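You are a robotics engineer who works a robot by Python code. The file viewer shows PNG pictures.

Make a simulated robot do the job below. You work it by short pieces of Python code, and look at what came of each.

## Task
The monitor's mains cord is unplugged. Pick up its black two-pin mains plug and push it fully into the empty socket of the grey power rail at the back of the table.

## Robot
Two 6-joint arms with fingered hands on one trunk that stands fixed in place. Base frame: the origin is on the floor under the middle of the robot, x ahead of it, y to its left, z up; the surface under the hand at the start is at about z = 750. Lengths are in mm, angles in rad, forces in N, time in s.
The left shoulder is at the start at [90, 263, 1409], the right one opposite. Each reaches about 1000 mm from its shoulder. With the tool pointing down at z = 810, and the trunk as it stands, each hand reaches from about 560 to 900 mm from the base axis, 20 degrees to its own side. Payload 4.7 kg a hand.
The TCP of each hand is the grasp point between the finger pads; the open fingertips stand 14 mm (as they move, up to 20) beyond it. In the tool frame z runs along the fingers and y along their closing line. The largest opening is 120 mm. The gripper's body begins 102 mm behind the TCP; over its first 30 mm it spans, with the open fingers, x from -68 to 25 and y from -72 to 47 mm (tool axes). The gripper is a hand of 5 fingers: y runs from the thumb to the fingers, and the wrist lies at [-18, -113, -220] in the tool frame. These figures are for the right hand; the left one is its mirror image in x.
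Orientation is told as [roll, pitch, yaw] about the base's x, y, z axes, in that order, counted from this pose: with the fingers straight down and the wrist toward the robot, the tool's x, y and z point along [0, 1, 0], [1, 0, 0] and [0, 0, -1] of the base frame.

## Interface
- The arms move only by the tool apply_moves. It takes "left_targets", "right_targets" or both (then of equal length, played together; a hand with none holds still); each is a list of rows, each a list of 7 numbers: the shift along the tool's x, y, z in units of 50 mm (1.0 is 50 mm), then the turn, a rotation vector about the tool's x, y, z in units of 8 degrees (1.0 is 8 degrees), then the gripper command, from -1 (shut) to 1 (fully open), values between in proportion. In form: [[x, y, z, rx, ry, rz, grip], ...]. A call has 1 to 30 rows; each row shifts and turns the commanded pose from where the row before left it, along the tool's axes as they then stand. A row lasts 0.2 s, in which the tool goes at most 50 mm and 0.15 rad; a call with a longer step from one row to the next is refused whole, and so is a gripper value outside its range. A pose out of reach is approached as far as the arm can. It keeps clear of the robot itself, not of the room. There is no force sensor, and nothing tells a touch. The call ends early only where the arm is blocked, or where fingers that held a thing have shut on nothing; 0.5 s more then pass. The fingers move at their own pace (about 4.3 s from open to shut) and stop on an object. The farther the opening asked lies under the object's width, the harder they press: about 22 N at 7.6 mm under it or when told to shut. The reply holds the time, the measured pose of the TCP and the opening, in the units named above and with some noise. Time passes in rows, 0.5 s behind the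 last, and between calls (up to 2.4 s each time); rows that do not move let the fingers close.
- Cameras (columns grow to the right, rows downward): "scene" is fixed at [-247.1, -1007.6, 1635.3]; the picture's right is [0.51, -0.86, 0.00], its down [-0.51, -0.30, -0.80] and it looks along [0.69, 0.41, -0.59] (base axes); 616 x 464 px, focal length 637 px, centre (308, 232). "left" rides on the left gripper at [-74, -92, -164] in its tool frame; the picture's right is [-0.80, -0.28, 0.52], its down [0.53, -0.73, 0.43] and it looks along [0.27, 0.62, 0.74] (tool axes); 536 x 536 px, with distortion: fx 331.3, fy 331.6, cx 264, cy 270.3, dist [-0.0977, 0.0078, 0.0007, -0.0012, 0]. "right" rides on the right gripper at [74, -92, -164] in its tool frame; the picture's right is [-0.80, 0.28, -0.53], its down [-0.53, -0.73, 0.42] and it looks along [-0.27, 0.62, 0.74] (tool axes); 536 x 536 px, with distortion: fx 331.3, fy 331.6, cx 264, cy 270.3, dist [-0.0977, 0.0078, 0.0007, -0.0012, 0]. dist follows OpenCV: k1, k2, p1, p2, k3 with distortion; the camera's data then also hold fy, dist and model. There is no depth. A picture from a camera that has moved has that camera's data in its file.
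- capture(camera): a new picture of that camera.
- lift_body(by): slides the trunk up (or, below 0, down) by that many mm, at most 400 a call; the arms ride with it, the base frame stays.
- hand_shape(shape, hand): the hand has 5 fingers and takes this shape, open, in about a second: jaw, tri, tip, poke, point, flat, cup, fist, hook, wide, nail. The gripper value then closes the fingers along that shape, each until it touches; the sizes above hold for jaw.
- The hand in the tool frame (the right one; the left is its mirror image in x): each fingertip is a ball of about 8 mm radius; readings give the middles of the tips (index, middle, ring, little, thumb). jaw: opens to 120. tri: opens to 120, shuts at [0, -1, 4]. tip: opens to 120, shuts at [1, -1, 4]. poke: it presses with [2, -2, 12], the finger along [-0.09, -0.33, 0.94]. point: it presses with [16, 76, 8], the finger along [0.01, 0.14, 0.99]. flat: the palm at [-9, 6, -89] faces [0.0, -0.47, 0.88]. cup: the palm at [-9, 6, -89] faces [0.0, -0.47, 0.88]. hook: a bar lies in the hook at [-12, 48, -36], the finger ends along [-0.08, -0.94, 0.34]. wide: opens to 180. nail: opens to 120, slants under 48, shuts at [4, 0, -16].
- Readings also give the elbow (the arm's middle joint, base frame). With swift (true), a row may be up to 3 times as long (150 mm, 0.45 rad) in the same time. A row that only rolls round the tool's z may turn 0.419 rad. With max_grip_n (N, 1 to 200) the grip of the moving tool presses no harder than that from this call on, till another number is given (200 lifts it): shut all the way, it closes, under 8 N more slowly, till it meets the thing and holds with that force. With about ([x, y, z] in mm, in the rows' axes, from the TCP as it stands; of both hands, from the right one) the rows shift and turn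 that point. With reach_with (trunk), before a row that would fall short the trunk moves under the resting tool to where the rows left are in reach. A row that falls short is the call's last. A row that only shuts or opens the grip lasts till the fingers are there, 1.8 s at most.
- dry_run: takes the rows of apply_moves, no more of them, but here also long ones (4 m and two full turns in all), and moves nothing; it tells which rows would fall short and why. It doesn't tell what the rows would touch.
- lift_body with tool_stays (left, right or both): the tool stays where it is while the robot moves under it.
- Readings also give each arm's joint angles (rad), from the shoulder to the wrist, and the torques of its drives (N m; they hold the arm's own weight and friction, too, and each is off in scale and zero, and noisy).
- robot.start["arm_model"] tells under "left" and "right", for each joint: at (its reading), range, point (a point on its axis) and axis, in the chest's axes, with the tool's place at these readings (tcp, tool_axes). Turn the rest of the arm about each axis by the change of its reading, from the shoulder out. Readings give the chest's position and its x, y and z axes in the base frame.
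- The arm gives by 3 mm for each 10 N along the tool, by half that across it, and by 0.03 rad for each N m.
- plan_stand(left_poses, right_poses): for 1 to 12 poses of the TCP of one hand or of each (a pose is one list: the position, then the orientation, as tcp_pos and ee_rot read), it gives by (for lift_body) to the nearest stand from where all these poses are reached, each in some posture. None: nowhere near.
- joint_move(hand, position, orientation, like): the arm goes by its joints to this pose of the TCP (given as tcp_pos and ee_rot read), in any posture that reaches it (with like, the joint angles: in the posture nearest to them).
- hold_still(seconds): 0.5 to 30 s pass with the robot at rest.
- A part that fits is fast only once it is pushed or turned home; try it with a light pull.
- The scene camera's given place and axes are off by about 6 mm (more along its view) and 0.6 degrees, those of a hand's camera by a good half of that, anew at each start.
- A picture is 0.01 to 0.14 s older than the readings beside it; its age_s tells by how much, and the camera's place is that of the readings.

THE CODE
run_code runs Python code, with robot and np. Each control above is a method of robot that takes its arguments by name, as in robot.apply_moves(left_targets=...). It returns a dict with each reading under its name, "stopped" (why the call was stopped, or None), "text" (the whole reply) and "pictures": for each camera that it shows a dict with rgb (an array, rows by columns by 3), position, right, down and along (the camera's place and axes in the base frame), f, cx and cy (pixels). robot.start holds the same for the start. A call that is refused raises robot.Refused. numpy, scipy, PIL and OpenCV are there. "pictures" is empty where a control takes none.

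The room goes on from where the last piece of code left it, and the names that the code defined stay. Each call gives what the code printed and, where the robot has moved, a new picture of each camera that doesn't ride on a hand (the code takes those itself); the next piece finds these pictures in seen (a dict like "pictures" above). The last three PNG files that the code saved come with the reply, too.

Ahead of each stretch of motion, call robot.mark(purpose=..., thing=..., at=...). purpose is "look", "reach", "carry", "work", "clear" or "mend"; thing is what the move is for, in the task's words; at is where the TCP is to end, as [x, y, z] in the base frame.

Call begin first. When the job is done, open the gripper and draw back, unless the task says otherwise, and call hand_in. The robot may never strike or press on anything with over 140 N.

Request:
begin()

```text
The code runs in /workdir/runs/start0.
time: 0.0
left_tcp_pos: [711.6, -61.6, 1236.1]
left_ee_rot: [0.001, 0.003, 0.001]
left_grip_width: 119.4
left_shape: jaw
left_fingertips: [[-6.9, 68.0, 3.5], [13.2, 67.9, 4.8], [33.0, 68.5, 0.3], [50.4, 67.2, -21.6], [-0.4, -69.0, 2.8]]
left_joint angles: [1.084, -0.325, 0.0, 1.539, -0.361, -1.943, 0.302]
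left_joint torques: [35.79, -3.22, -0.67, 5.25, -0.63, 1.76, 0.2]
left_elbow: [410.9, 62.5, 1208.8]
right_tcp_pos: [471.3, -548.9, 1132.1]
right_ee_rot: [0.002, 0.003, 0.0]
right_grip_width: 119.7
right_shape: jaw
right_fingertips: [[6.5, 68.2, 3.5], [-13.3, 68.2, 4.8], [-32.6, 69.1, -0.2], [-50.8, 67.4, -22.0], [-0.6, -69.0, 2.9]]
right_joint angles: [-0.428, 1.883, 0.0, 2.169, 0.99, -0.555, 0.974]
right_joint torques: [11.08, 18.27, 0.95, -2.12, -0.75, 0.97, -0.36]
right_elbow: [94.2, -675.0, 1517.7]
trunk travel left (down, up): [-874.0, 66.0]
chest position: [5.7, -4.1, 1396.5]
chest axes: [[1.0, 0.0004, -0.0036], [-0.0004, 1.0, 0.003], [0.0036, -0.003, 1.0]]
at 0 s; pictures: scene
```

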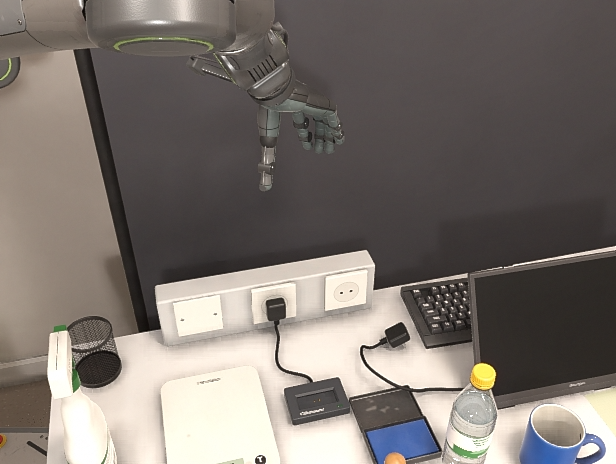

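```python
import numpy as np, cv2
from PIL import Image
print(robot.start.keys())
print(robot.start['arm_model'])
P={}
for c in ['scene','left','right']:
    r=robot.capture(camera=c)
    p=r['pictures'][c]; P[c]=p
    print(c,{k:v for k,v in p.items() if k!='rgb'})
Image.fromarray(P['left']['rgb']).resize((1072,1072),Image.LANCZOS).save('l.png')
Image.fromarray(P['right']['rgb']).resize((1072,1072),Image.LANCZOS).save('r.png')
Image.fromarray(P['scene']['rgb']).crop((230,230,490,430)).resize((1300,1000),Image.LANCZOS).save('s.png')
```

```text
dict_keys(['stopped', 'text', 'time', 'left_tcp_pos', 'left_ee_rot', 'left_grip_width', 'left_shape', 'left_fingertips', 'left_joint angles', 'left_joint torques', 'left_elbow', 'right_tcp_pos', 'right_ee_rot', 'right_grip_width', 'right_shape', 'right_fingertips', 'right_joint angles', 'right_joint torques', 'right_elbow', 'trunk travel left (down, up)', 'chest position', 'chest axes', 'pictures', 'arm_model'])
{'left': {'at': [1.08367, -0.32533, 0.0, 1.53938, -0.36059, -1.94203, 0.30177], 'range': [[-1.15192, 2.96706], [-0.40143, 2.56563], [0.0, 0.0], [0.03491, 2.51327], [-2.86234, 2.86234], [-2.00713, 2.00713], [-3.00197, 3.00197]], 'point': [[65.0, 195.5, 0.0], [84.7, 267.5, 11.2], [176.7, 210.1, -56.9], [406.5, 67.6, -188.4], [480.1, 24.9, -119.9], [588.2, -35.5, 64.0], [621.5, -35.7, 20.3]], 'axis': [[0.001, -0.9562, -0.2927], [0.4651, -0.2586, 0.8467], [0.0, 0.0, 0.0], [-0.5173, -0.8555, 0.0229], [-0.4874, 0.2726, -0.8295], [-0.2359, -0.9558, -0.1754], [-0.6067, 0.0038, 0.795]], 'slides': [False, False, False, False, False, False, False], 'tcp': [702.9, -54.4, -155.5], 'tool_axes': [[-0.0004, 1.0, -0.0051], [1.0, 0.0004, 0.0061], [0.0061, -0.0051, -1.0]]}, 'right': {'at': [-0.42761, 1.88356, 0.0, 2.16875, 0.9896, -0.55414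, 0.97407], 'range': [[-1.15192, 2.96706], [-0.40143, 2.56563], [0.0, 0.0], [0.03491, 2.51327], [-2.86234, 2.86234], [-2.00713, 2.00713], [-3.00197, 3.00197]], 'point': [[65.0, -187.1, 1.1], [55.7, -262.0, 3.2], [56.3, -383.8, 42.9], [87.0, -672.0, 122.7], [182.1, -654.6, 71.8], [348.6, -558.5, -38.8], [381.9, -558.8, -82.5]], 'axis': [[-0.0011, -0.9544, 0.2984], [-0.9114, 0.1237, 0.3926], [0.0, 0.0, 0.0], [0.4116, 0.2837, 0.8661], [0.7509, 0.433, -0.4987], [0.6577, -0.5593, 0.5046], [0.6067, -0.0038, -0.7949]], 'slides': [False, False, False, False, False, False, False], 'tcp': [463.3, -541.8, -258.5], 'tool_axes': [[-0.0003, 1.0, -0.005], [1.0, 0.0003, 0.0061], [0.0061, -0.005, -1.0]]}}
scene {'position': array([ -247.1, -1007.6,  1635.3]), 'right': array([ 0.509 , -0.8608,  0.    ]), 'down': array([-0.5114, -0.3024, -0.8044]), 'along': array([ 0.6924,  0.4094, -0.5941]), 'f': 637.4, 'cx': 308.0, 'cy': 232.0, 'age_s': 0.045}
left {'position': array([ 619.9, -135.1, 1400.6]), 'right': array([-0.2803, -0.8023, -0.5269]), 'down': array([-0.7335,  0.5331, -0.4216]), 'along': array([ 0.6192,  0.2683, -0.738 ]), 'f': 331.3, 'cx': 264.0, 'cy': 270.3, 'fy': 331.6, 'dist': array([-0.0977,  0.0078,  0.0007, -0.0012,  0.    ]), 'model': 'radial', 'age_s': 0.04}
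right {'position': array([ 380.7, -474.5, 1297.2]), 'right': array([ 0.2794, -0.8044,  0.5244]), 'down': array([-0.7331, -0.5314, -0.4246]), 'along': array([ 0.6201, -0.2658, -0.7381]), 'f': 331.3, 'cx': 264.0, 'cy': 270.3, 'fy': 331.6, 'dist': array([-0.0977,  0.0078,  0.0007, -0.0012,  0.    ]), 'model': 'radial', 'age_s': 0.032}
at 0 s; pictures: l.png, r.png, s.png
```

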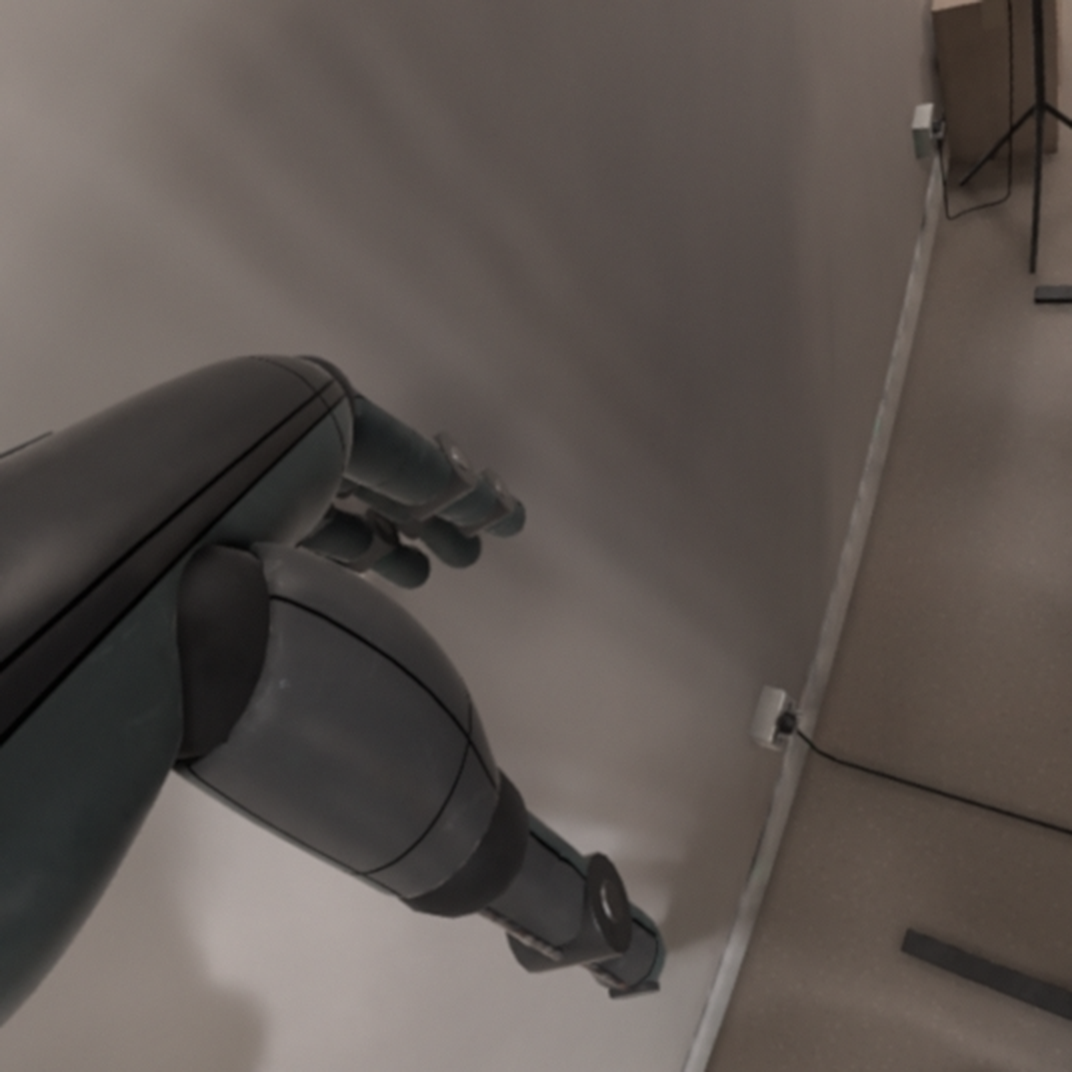

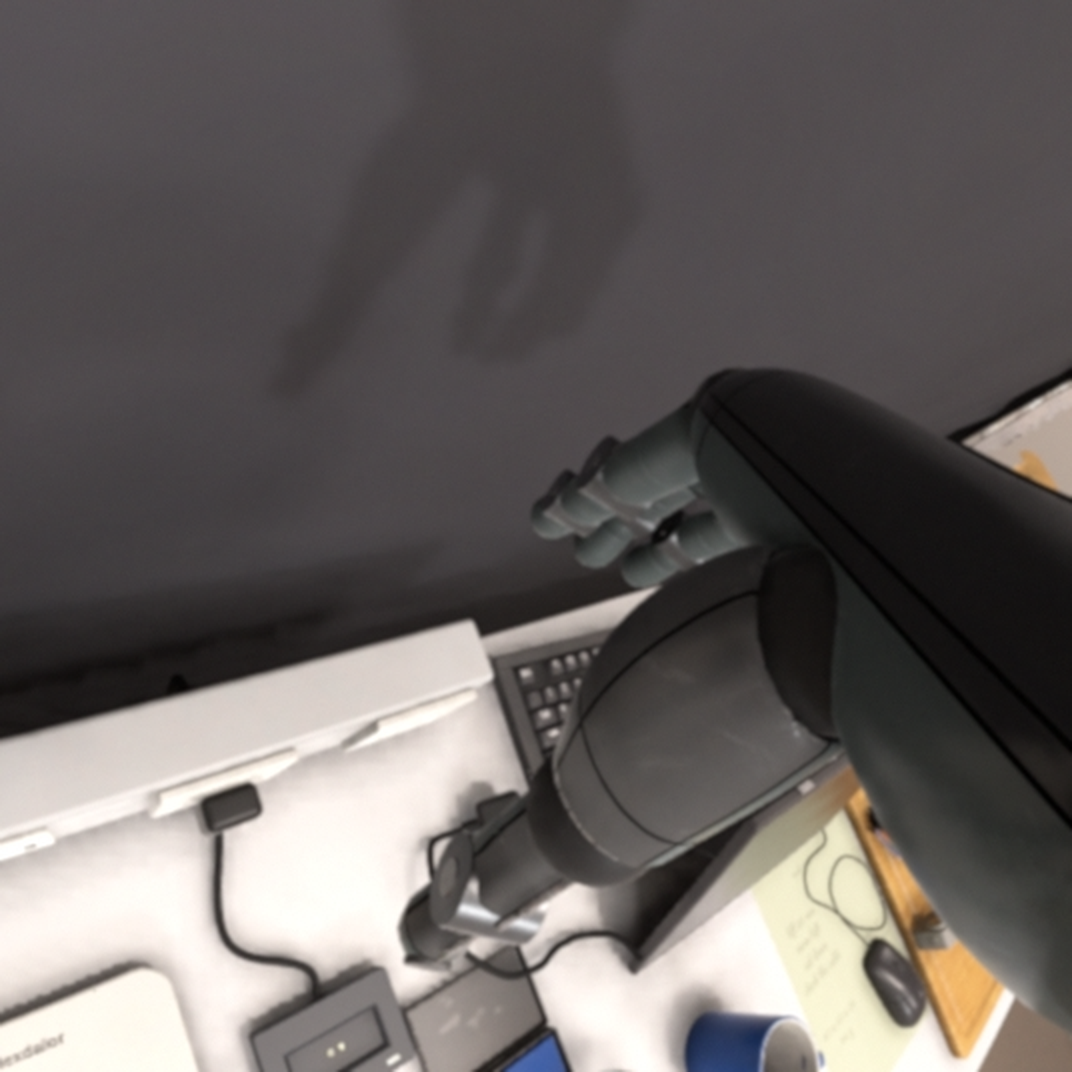

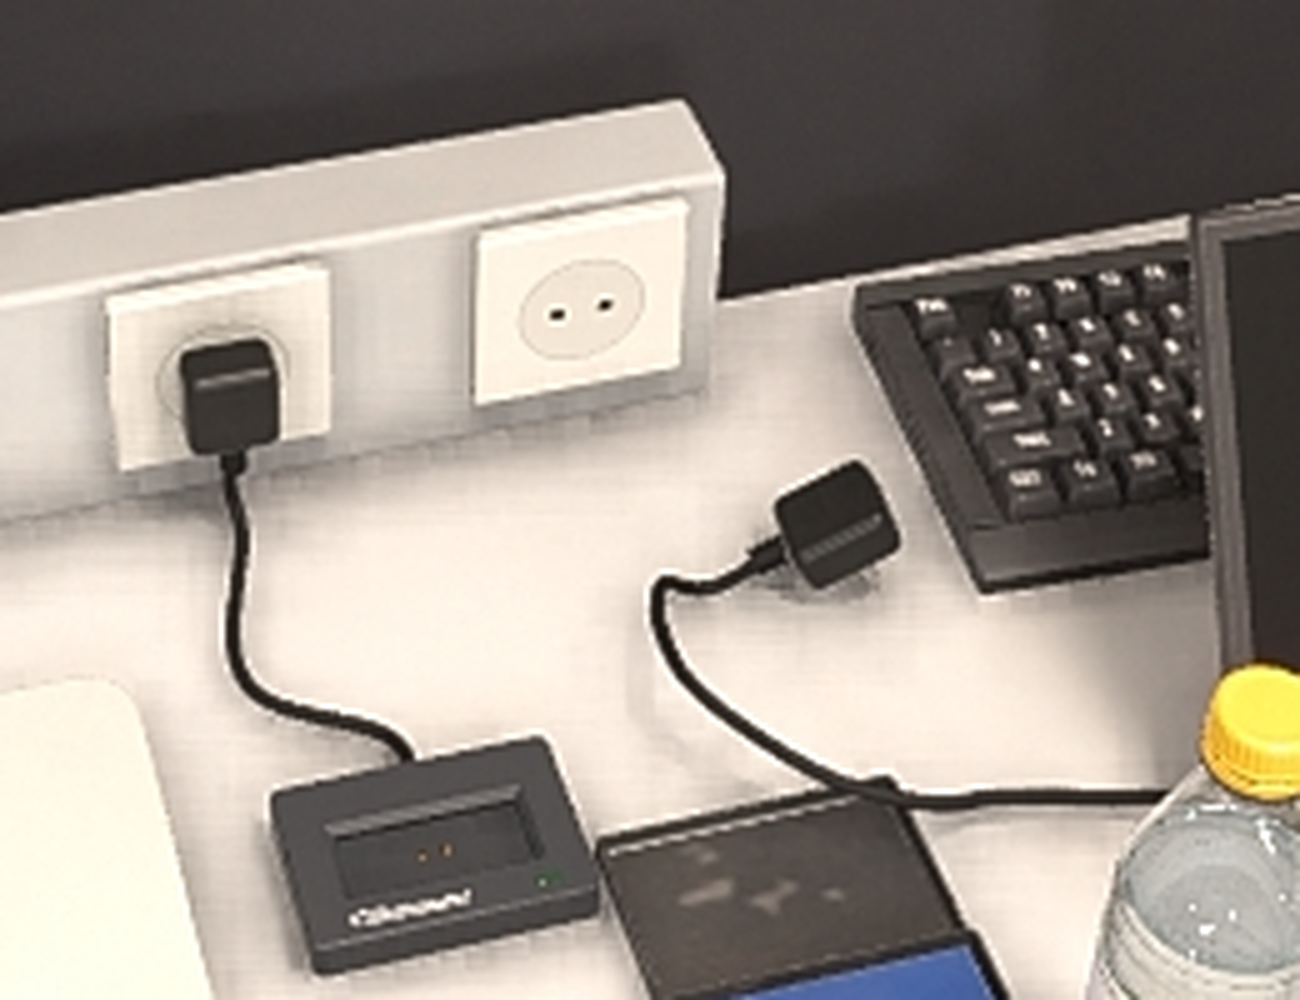

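```python
from scipy.spatial.transform import Rotation as Rot
from scipy.optimize import least_squares
np.set_printoptions(precision=3,suppress=True,linewidth=160)
R0=np.array([[0,1,0],[1,0,0],[0,0,-1.]]).T
def Rof(e): return Rot.from_euler('xyz',e).as_matrix()@R0
def eof(R): return Rot.from_matrix(R@R0.T).as_euler('xyz')
def cap(c,n=6):
    acc=[];ps=[]
    for i in range(n):
        r=robot.capture(camera=c); p=r['pictures'][c]; acc.append(p['rgb'].astype(float)); ps.append(p)
    p=dict(p); p['rgb']=np.mean(acc,0); 
    for k in ['position','right','down','along']: p[k]=np.mean([q[k] for q in ps],0)
    p['all']=acc
    return p
def Kof(p): return np.array([[p['f'],0,p['cx']],[0,p.get('fy',p['f']),p['cy']],[0,0,1.]])
def Rc(p):
    M=np.array([p['right'],p['down'],p['along']]).T
    u,s,v=np.linalg.svd(M); return u@v
def ray(p,uv):
    d=np.array(p.get('dist',np.zeros(5)),float)
    x=cv2.undistortPointsIter(np.array([[uv]],float),Kof(p),d,None,None,(3,50,1e-9))[0,0]
    v=Rc(p)@np.array([x[0],x[1],1]); return v/np.linalg.norm(v)
def proj(p,X):
    X=np.atleast_2d(np.array(X,float)); Y=(X-p['position'])@Rc(p)
    d=np.array(p.get('dist',np.zeros(5)),float)
    return cv2.projectPoints(Y,np.zeros(3),np.zeros(3),Kof(p),d)[0][:,0]
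def onz(p,uv,z):
    v=ray(p,uv); return p['position']+v*(z-p['position'][2])/v[2]
def tri(obs):
    A=np.zeros((3,3));b=np.zeros(3)
    for p,uv in obs:
        v=ray(p,uv);M=np.eye(3)-np.outer(v,v);A+=M;b+=M@p['position']
    X=np.linalg.solve(A,b)
    return X,[ (proj(p,X)[0]-uv).round(1) for p,uv in obs]
def crop(p,box,s,name,gamma=1.0,pts=None,grid=True):
    im=np.clip(p['rgb'],0,255).astype(np.float32)
    x0,y0,x1,y1=box
    im=im[y0:y1,x0:x1]
    im=cv2.resize(im,None,fx=s,fy=s,interpolation=cv2.INTER_CUBIC)
    im=(255*(np.clip(im,0,255)/255)**gamma).astype(np.uint8).copy()
    if grid:
        st=10 if s>=6 else (20 if s>=3 else 50)
        for x in range((x0//st+1)*st,x1,st):
            X=int((x-x0+.5)*s); cv2.line(im,(X,0),(X,8),(255,0,0),1); cv2.putText(im,str(x),(X-12,22),0,.42,(255,0,0),1)
        for y in range((y0//st+1)*st,y1,st):
            Y=int((y-y0+.5)*s); cv2.line(im,(0,Y),(8,Y),(255,0,0),1); cv2.putText(im,str(y),(10,Y+4),0,.42,(255,0,0),1)
    if pts is not None:
        for q in pts:
            if np.all(np.abs(q)<5000): cv2.circle(im,(int((q[0]-x0+.5)*s),int((q[1]-y0+.5)*s)),2,(0,255,0),-1)
    Image.fromarray(im).save(name)
S0=cap('scene',12); H0=cap('right',12)
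print(np.std(S0['all'],0).mean())
crop(S0,(350,305,425,365),16,'a.png',0.55)
crop(H0,(190,375,290,455),12,'b.png',0.55)
crop(S0,(240,245,385,335),9,'c.png',0.8)
```

```text
0.7316676384432712
at 0 s; pictures: a.png, b.png, c.png
```

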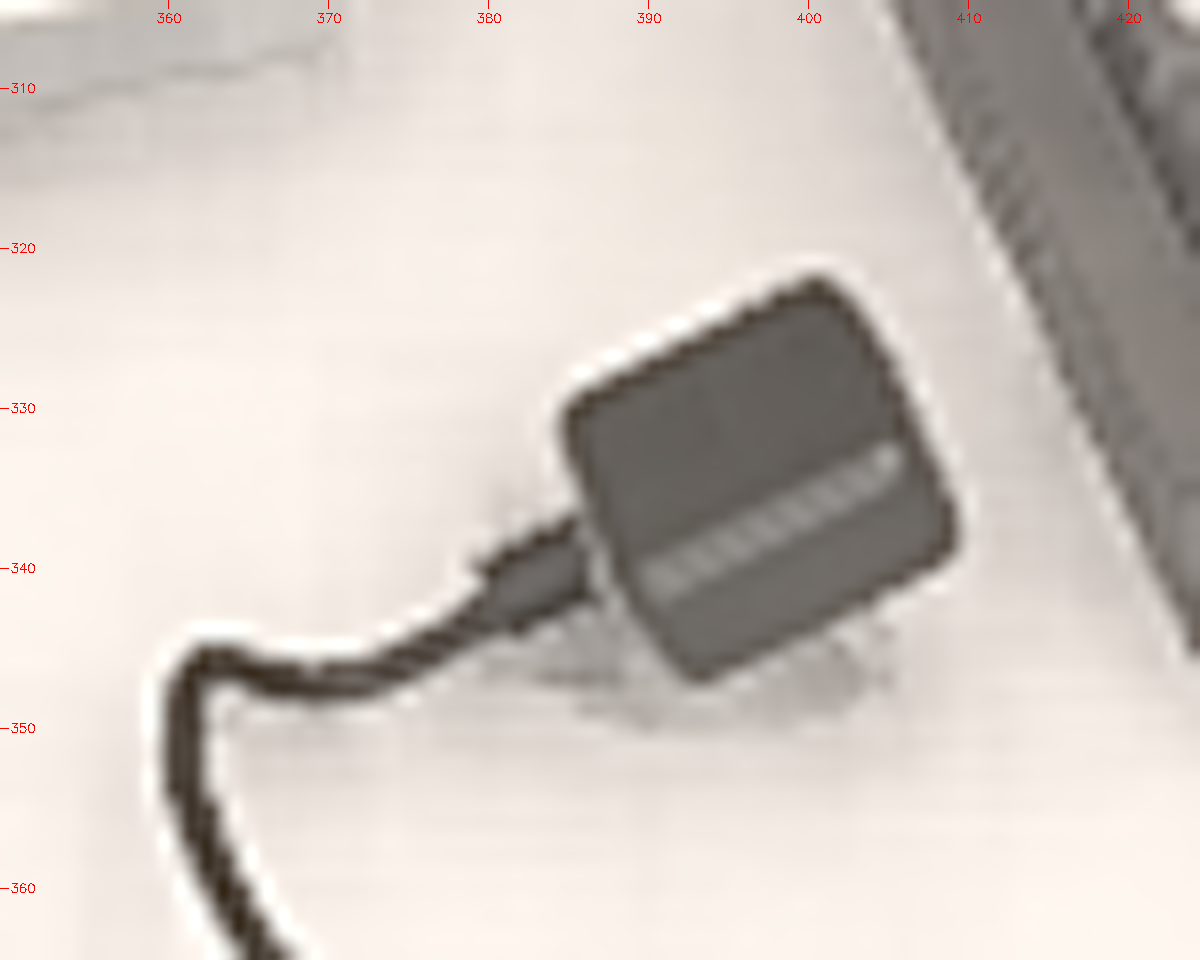

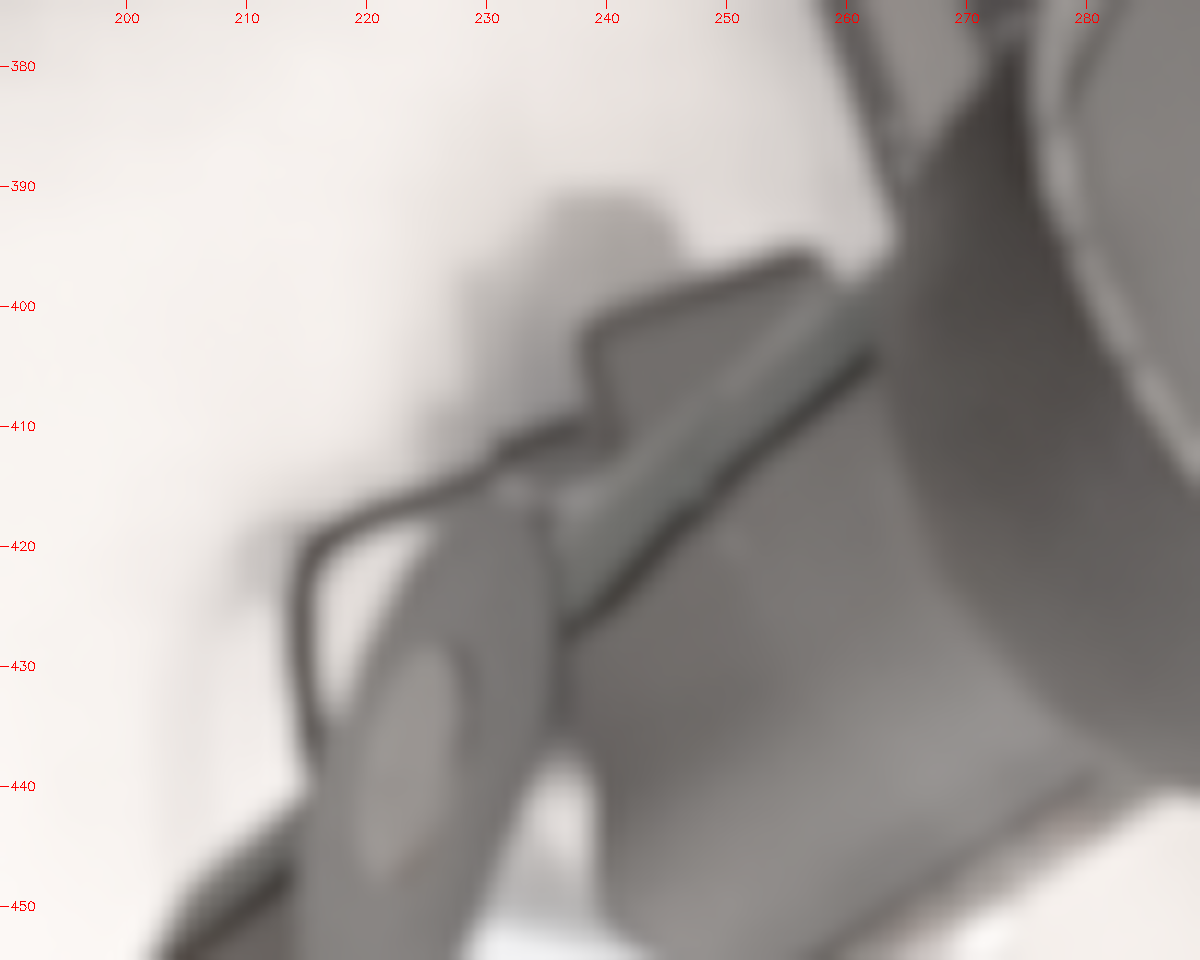

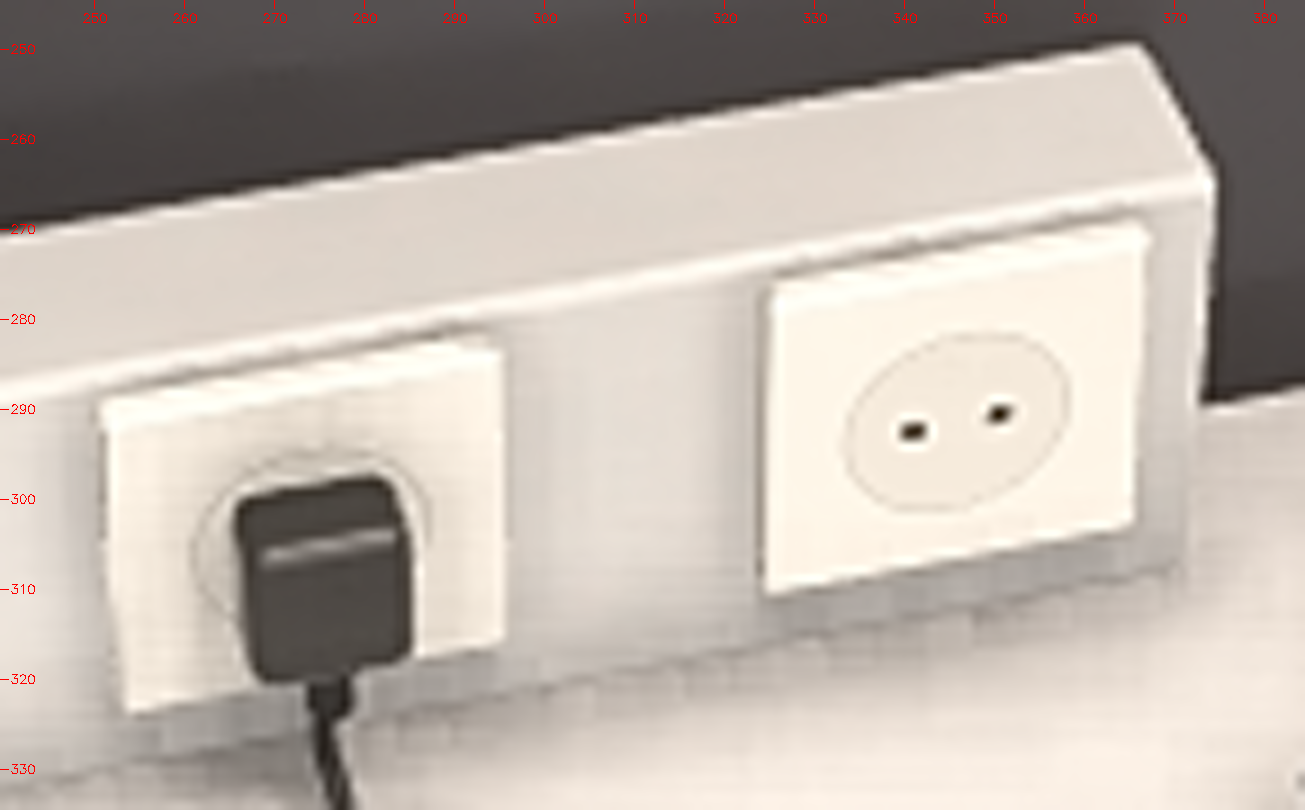

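```python
crop(H0,(50,290,290,450),5,'a.png',1.3)
crop(H0,(100,380,460,536),4,'b.png',0.7)
crop(S0,(270,230,616,464),4,'c.png',0.7)
```

```text
at 0 s; pictures: a.png, b.png, c.png
```

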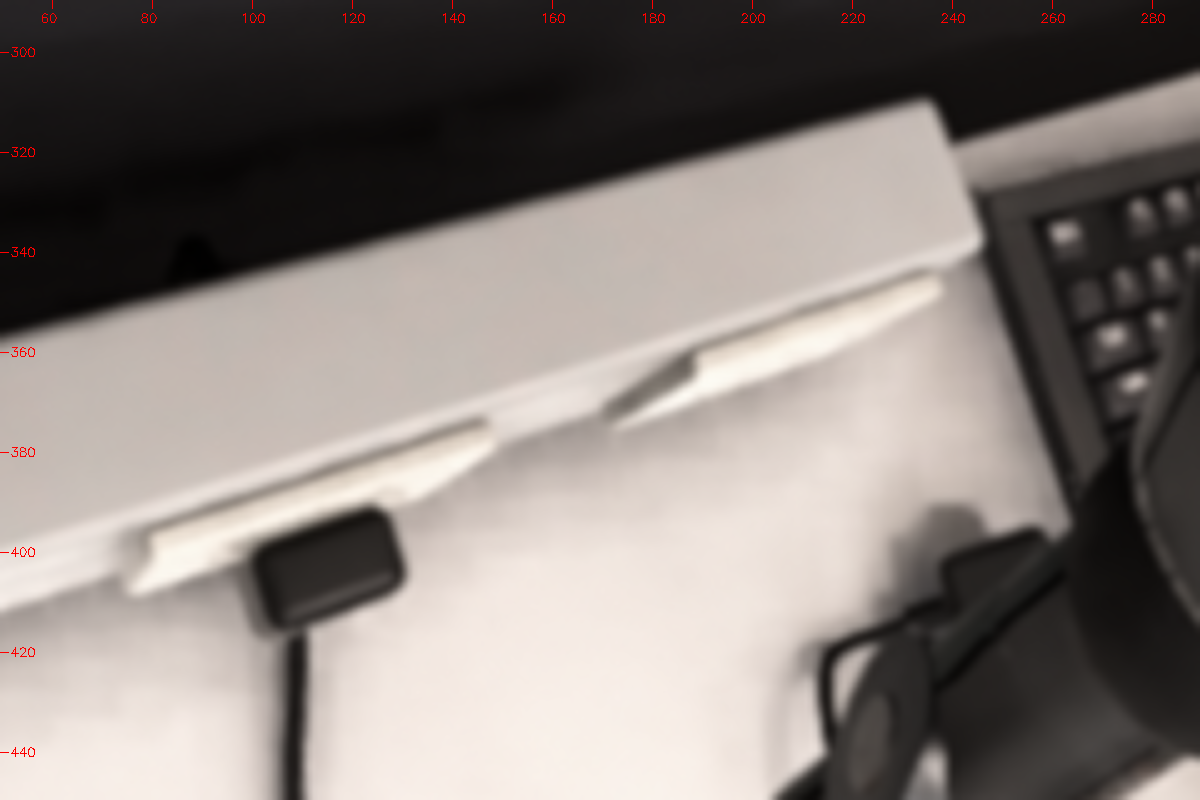

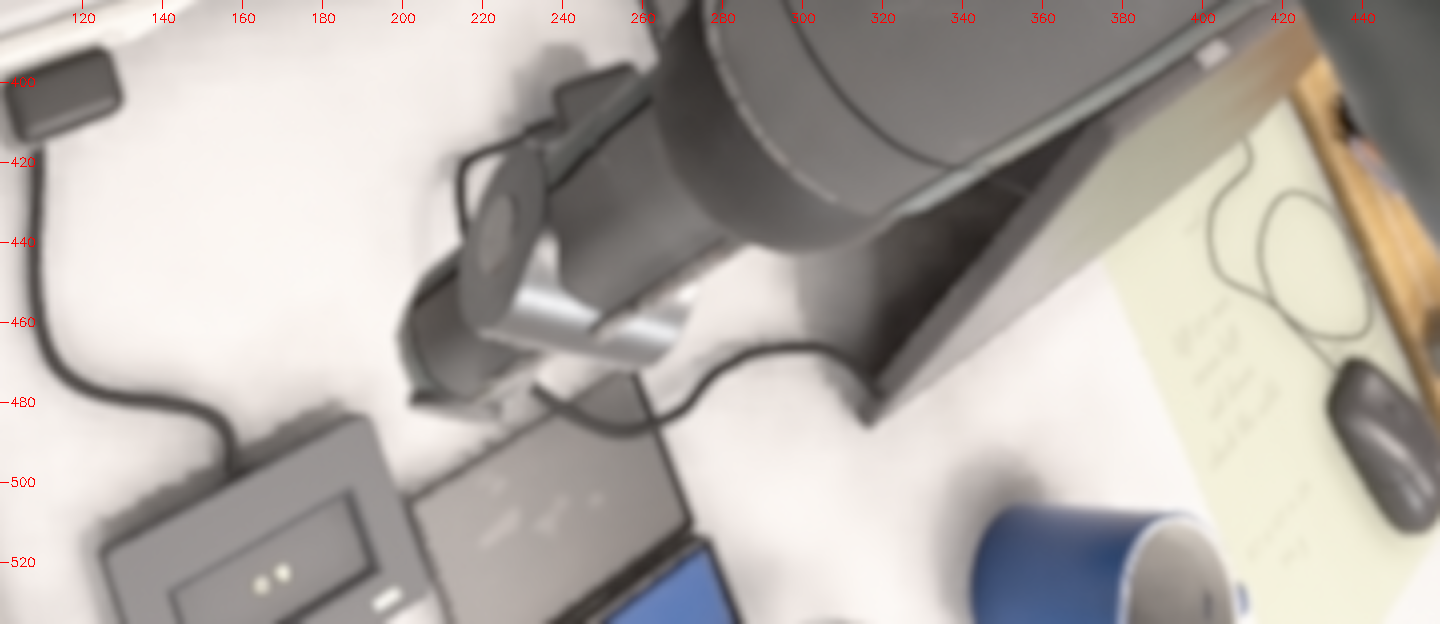

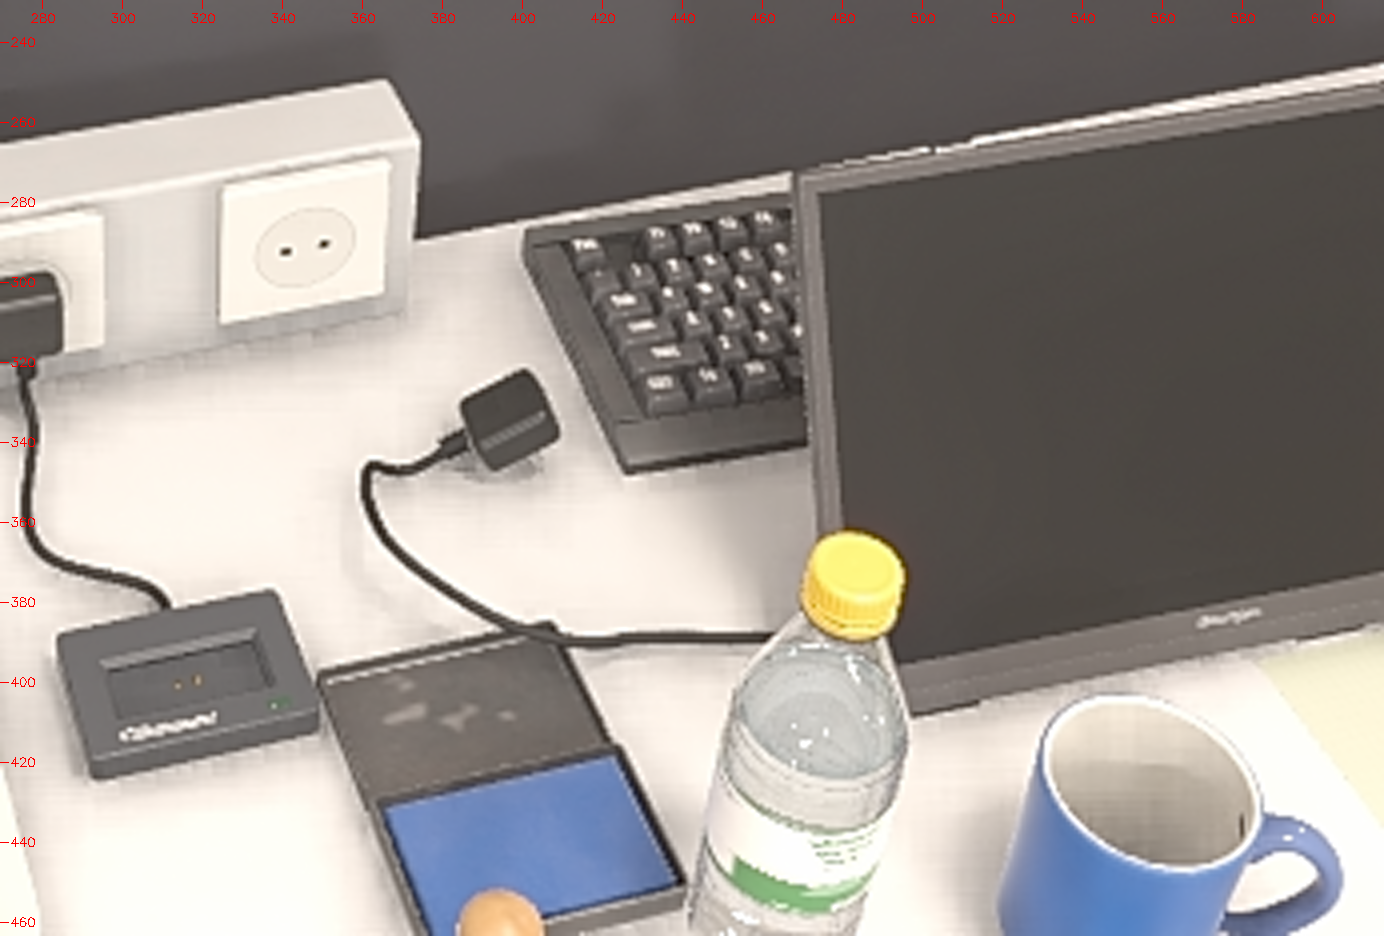

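```python
pairs={'rail back R':((366,249.3),(236,308.7)),'rail front R':((374.3,264.5),(246,338)),
'plate3 TL':((325.5,278),(188.5,365.5)),'plate3 TR':((366.8,271),(238,347.5)),'plate3 BL':((324.5,310.5),(172,375.5)),
'plate2 TL':((251,291.5),(80,401.5)),'plate2 TR':((295,283.7),(148.5,378)),'plate2 BL':((253.5,323.7),(75,408.5)),
'plugA':((384.5,329.5),(237.7,401.5)),'plugB':((401,321.5),(257.5,395)),
'dock TR':((338,377),(190,483)),'dock TL':((283.5,388),(124.5,517)),'dockpin1':((313.8,400.7),(164.8,525.8)),'dockpin2':((319,399.5),(170,522.7)),
'pad TR':((407.5,385),(258.5,472)),'pad TL':((349,397.5),(202,505)),'blue TR':((423,418.5),(274.5,517)),
'esc':((415.8,290.5),(262.5,336)),'mon TL':((468,272),(378,410)),'mon BL':((480,411),(316.5,486)),'bend':((361.5,345.5),(215,420.5)),'relief':((380,342),(231,413.5))}
T={}
for k,(a,b) in pairs.items():
    T[k],e=tri([(S0,a),(H0,b)]); print(k,T[k].round(1),e)
for k,uv in {'kb BL':(426,348),'kb TL':(400,296),'rail bot R':(371,307.5),'rail bot L':(165,345)}.items(): print(k,onz(S0,uv,750))
for z in [900,950,1000,1050]: print(z,'mon TL',onz(S0,(468,272),z),onz(S0,(615,250),z),'cap',onz(S0,(483,372),z))
```

```text
rail back R [ 643.9 -608.3  874.6] [array([-1.2,  1.1]), array([ 1.8, -1. ])]
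rail front R [ 610.4 -641.5  873.4] [array([-1.7,  1.4]), array([ 2.3, -1.4])]
plate3 TL [ 533.  -579.3  870.8] [array([-2. ,  1.1]), array([ 3. , -1.4])]
plate3 TR [ 591.6 -635.9  869.4] [array([-1.4,  1.1]), array([ 2. , -1.1])]
plate3 BL [ 533.6 -580.2  790.6] [array([-1.1,  0.5]), array([ 1.5, -0.6])]
plate2 TL [ 436.1 -482.5  870.4] [array([-1.2,  0.2]), array([ 2.1, -0.6])]
plate2 TR [ 494.2 -538.9  869.6] [array([-1.4,  0.6]), array([ 2.1, -0.8])]
plate2 BL [ 436.1 -482.9  790.4] [array([-1.2,  0.2]), array([ 1.8, -0.5])]
plugA [ 546.2 -699.2  788.2] [array([-1.7,  1.2]), array([ 2.1, -1.1])]
plugB [ 565.7 -722.5  803.8] [array([-1.6,  1.2]), array([ 1.9, -1.1])]
dock TR [ 411.6 -674.5  777.9] [array([-1.9,  0.8]), array([ 2.4, -1.2])]
dock TL [ 344.7 -606.   777.3] [array([-1.7,  0.4]), array([ 2.3, -1. ])]
dockpin1 [ 350.5 -662.7  773.6] [array([-1.4,  0.5]), array([ 1.8, -0.9])]
dockpin2 [ 356.5 -668.6  773.7] [array([-1.8,  0.6]), array([ 2.2, -1.1])]
pad TR [ 463.  -783.2  769.4] [array([-1.8,  1.2]), array([ 2. , -1.2])]
pad TL [ 390.6 -707.9  766.9] [array([-1.7,  0.8]), array([ 2. , -1.1])]
blue TR [ 409.5 -833.1  771.5] [array([-2.2,  1.3]), array([ 2.3, -1.4])]
esc [ 678.9 -706.   784.7] [array([-1.6,  1.4]), array([ 1.9, -1.2])]
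mon TL [ 562.9 -826.9  968.8] [array([-1.3,  1.6]), array([ 1.9, -1.4])]
mon BL [ 477.7 -908.5  765.1] [array([-1.4,  1.1]), array([ 1.4, -0.9])]
bend [ 504.4 -676.4  774.1] [array([-0.3,  0.2]), array([ 0.4, -0.2])]
relief [ 527.4 -700.7  773.6] [array([-1.4,  0.9]), array([ 1.7, -0.9])]
kb BL [ 582.086 -774.436  750.   ]
kb TL [ 690.207 -673.342  750.   ]
rail bot R [ 628.888 -637.092  750.   ]
rail bot L [ 338.786 -347.97   750.   ]
900 mon TL [ 651.883 -808.698  900.   ] [  853.321 -1023.951   900.   ] cap [ 439.584 -905.845  900.   ]
950 mon TL [ 590.752 -822.223  950.   ] [  778.493 -1022.839   950.   ] cap [ 392.89  -912.765  950.   ]
1000 mon TL [ 529.622 -835.748 1000.   ] [  703.665 -1021.727  1000.   ] cap [ 346.196 -919.684 1000.   ]
1050 mon TL [ 468.492 -849.273 1050.   ] [  628.837 -1020.615  1050.   ] cap [ 299.501 -926.603 1050.   ]
at 0 s; pictures: none, as the robot has not moved
```

```python
crop(H0,(0,160,536,400),3,'a.png',0.45)
crop(S0,(0,0,616,464),2,'b.png',0.5)
crop(H0,(440,170,536,270),10,'c.png',0.6)
O=np.array([562.,-607.5,0]); ang=np.radians(-44.4)
U=np.array([np.cos(ang),np.sin(ang),0]);V=np.array([-np.sin(ang),np.cos(ang),0]);Z=np.array([0,0,1.])
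def uvz(X): X=np.array(X)-O; return np.array([X@U,X@V,X[...,2]]).T
def xyz(u,v,z): return O+u*U+v*V+z*Z
for k in T: print(k,uvz(T[k]).round(0))
print('foot',uvz(onz(H0,(89,338),0)),uvz(H0['position']),uvz(S0['position']))
def onv(p,uv,v):
    d=ray(p,uv); return p['position']+d*(v-(p['position']-O)@V)/(d@V)
for v in [80,120,160,250]:
    print(v,[uvz(onv(S0,q,v)).round(0) for q in [(75,50),(140,330)]],[uvz(onv(H0,q,v)).round(0) for q in [(480,222),(535,190)]])
```

```text
rail back R [ 59.  57. 875.]
rail front R [ 58.  10. 873.]
plate3 TL [-40.  -0. 871.]
plate3 TR [ 41.   0. 869.]
plate3 BL [-39.  -0. 791.]
plate2 TL [-177.    1.  870.]
plate2 TR [-96.   2. 870.]
plate2 BL [-177.    1.  790.]
plugA [ 53. -77. 788.]
plugB [ 83. -80. 804.]
dock TR [ -61. -153.  778.]
dock TL [-156. -151.  777.]
dockpin1 [-112. -187.  774.]
dockpin2 [-104. -187.  774.]
pad TR [  52. -195.  769.]
pad TL [ -52. -192.  767.]
blue TR [  49. -268.  772.]
esc [152.  11. 785.]
mon TL [ 154. -156.  969.]
mon BL [ 150. -274.  765.]
bend [  7. -90. 774.]
relief [ 40. -91. 774.]
foot [-10.616 274.362   0.   ] [-222.589  -31.824 1297.2  ] [-298.145 -851.958 1635.3  ]
80 [array([-389.,   80., 1307.]), array([-384.,   80.,  752.])] [array([ 864.,   80., 1007.]), array([ 841.,   80., 1172.])]
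120 [array([-393.,  120., 1293.]), array([-388.,  120.,  714.])] [array([1253.,  120.,  904.]), array([1222.,  120., 1127.])]
160 [array([-397.,  160., 1279.]), array([-392.,  160.,  676.])] [array([1642.,  160.,  800.]), array([1602.,  160., 1083.])]
250 [array([-406.,  250., 1247.]), array([-400.,  250.,  590.])] [array([2517.,  250.,  566.]), array([2458.,  250.,  982.])]
at 0 s; pictures: a.png, b.png, c.png
```

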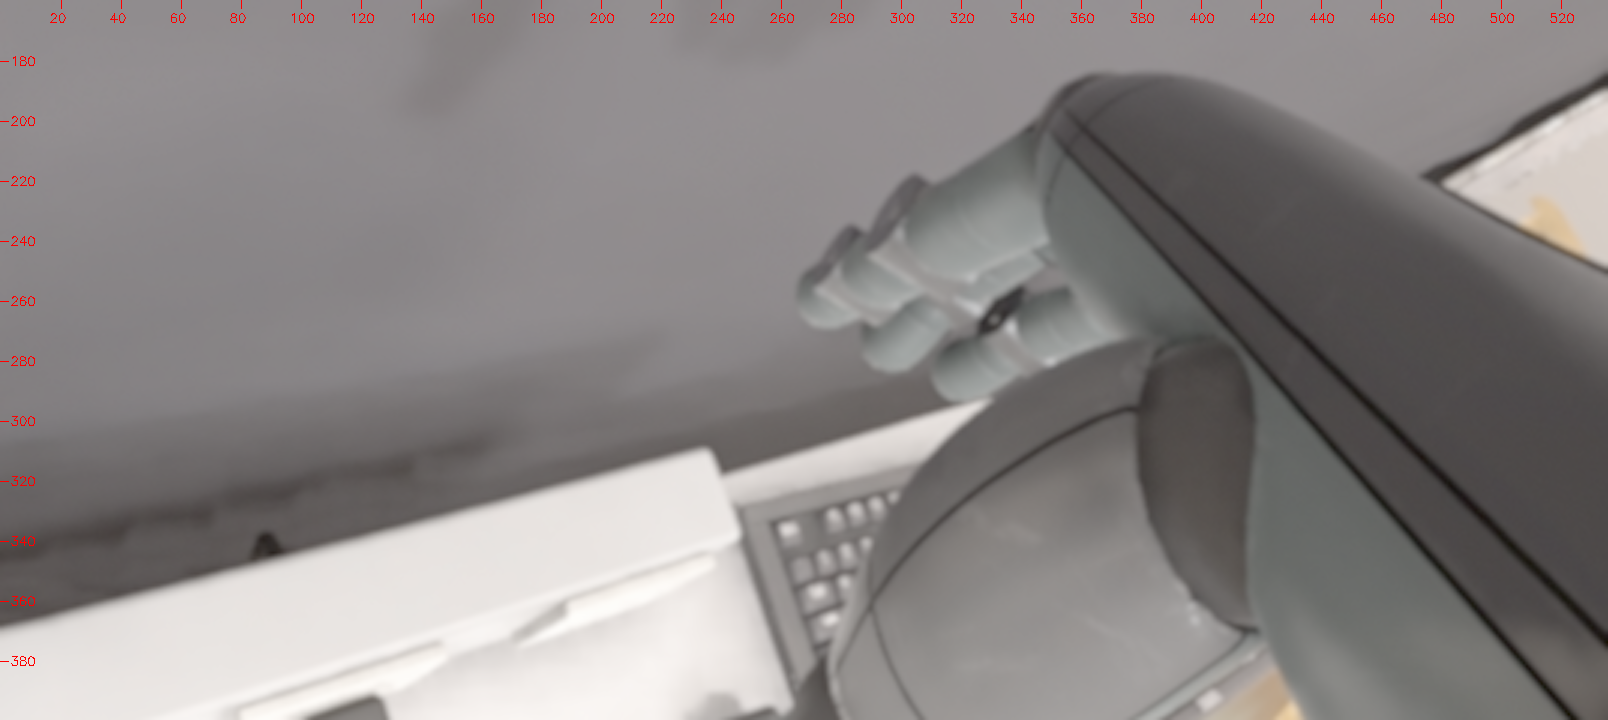

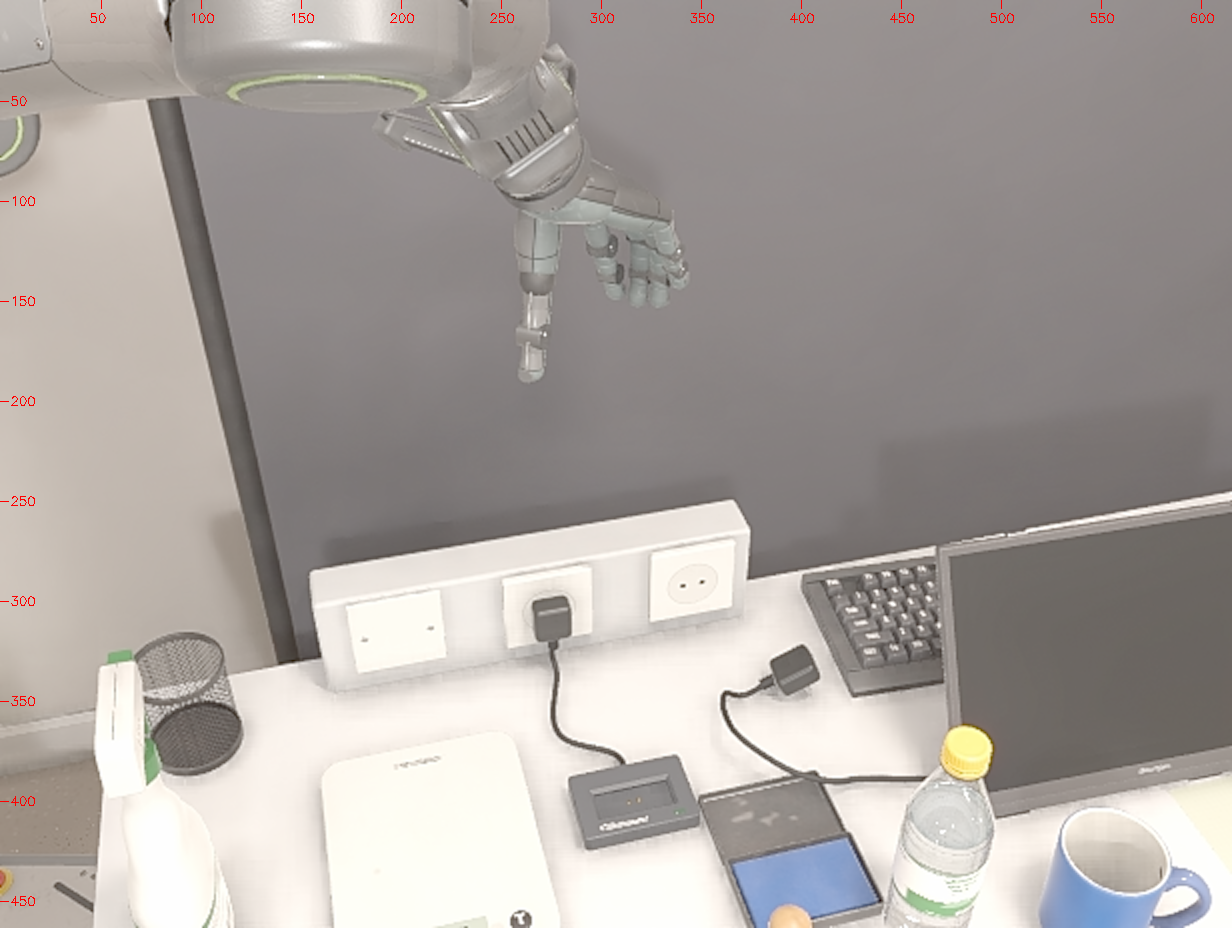

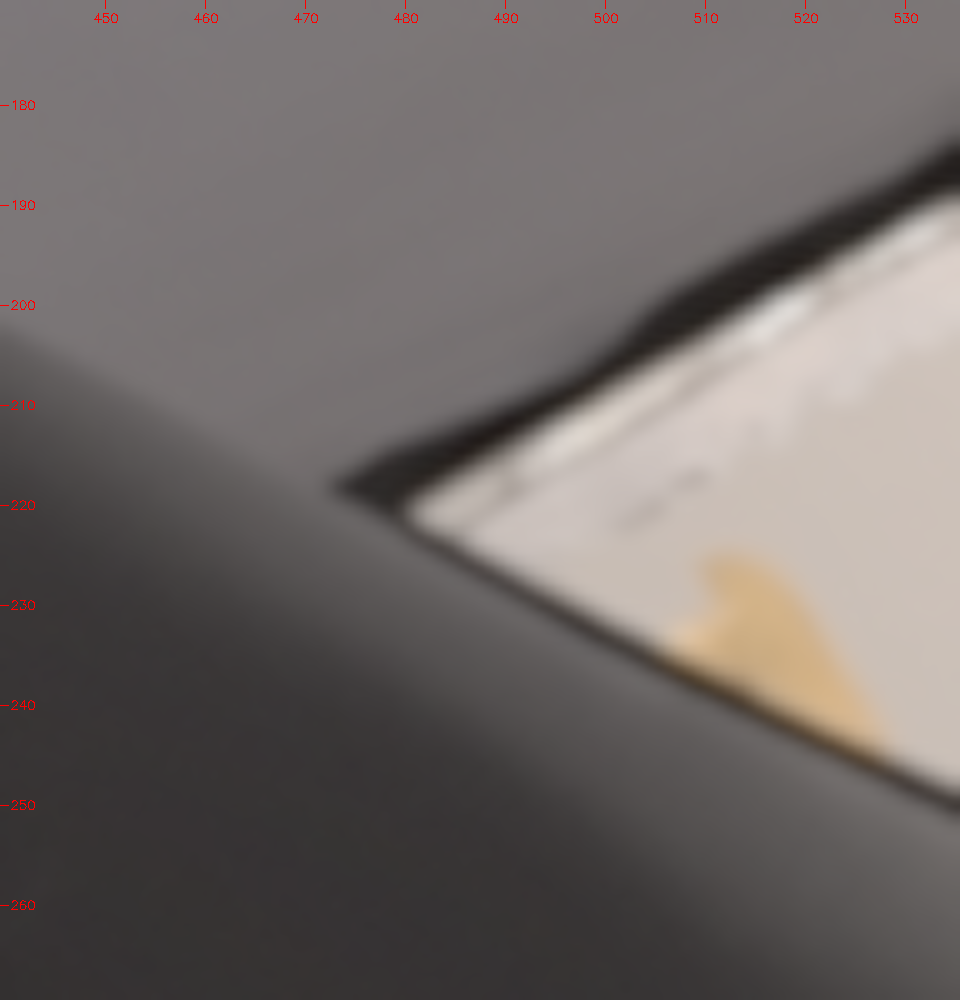

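```python
def stretch(p,box,s,name,lo,hi):
    q=dict(p); q['rgb']=np.clip((p['rgb']-lo)/(hi-lo),0,1)*255; crop(q,box,s,name)
stretch(S0,(100,0,616,320),3,'a.png',45,85)
stretch(H0,(0,0,400,400),3,'b.png',15,90)
st=robot.start
AM=st['arm_model']['right']
def fk(q,cp,ca):
    Rm=np.eye(3);t=np.zeros(3);pts=[]
    for i in range(7):
        a=np.array(AM['axis'][i]);p=np.array(AM['point'][i])
        pts.append(Rm@p+t)
        if np.linalg.norm(a)>0:
            Ri=Rot.from_rotvec(a/np.linalg.norm(a)*(q[i]-AM['at'][i])).as_matrix()
            t=Rm@(p-Ri@p)+t; Rm=Rm@Ri
    C=np.array(ca).T
    return C@(Rm@np.array(AM['tcp'])+t)+cp, C@Rm@np.array(AM['tool_axes']).T, np.array(pts)@C.T+cp
idx=[0,1,3,4,5,6]
def ik(pos,R,q0,cp,ca):
    def f(x):
        q=np.zeros(7);q[idx]=x;p,Rr,_=fk(q,cp,ca)
        return np.r_[p-pos,200*Rot.from_matrix(Rr@R.T).as_rotvec()]
    rg=np.array(AM['range'])[idx]
    s=least_squares(f,np.clip(np.array(q0)[idx],rg[:,0]+1e-3,rg[:,1]-1e-3),bounds=(rg[:,0],rg[:,1]))
    q=np.zeros(7);q[idx]=s.x;return q,np.linalg.norm(s.fun)
cp=np.array(st['chest position']);ca=st['chest axes']
print(fk(st['right_joint angles'],cp,ca))
```

```text
(array([ 467.914, -544.954, 1134.352]), array([[-0.   ,  1.   ,  0.001],
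       [ 1.   , -0.   , -0.002],
       [-0.002,  0.001, -1.   ]]), array([[  70.779, -191.177, 1396.805],
       [  61.508, -266.086, 1398.717],
       [  62.271, -388.025, 1437.987],
       [  93.3  , -676.503, 1516.656],
       [ 188.193, -658.892, 1465.441],
       [ 354.226, -562.346, 1354.527],
       [ 387.324, -562.511, 1310.672]]))
at 0 s; pictures: a.png, b.png
```

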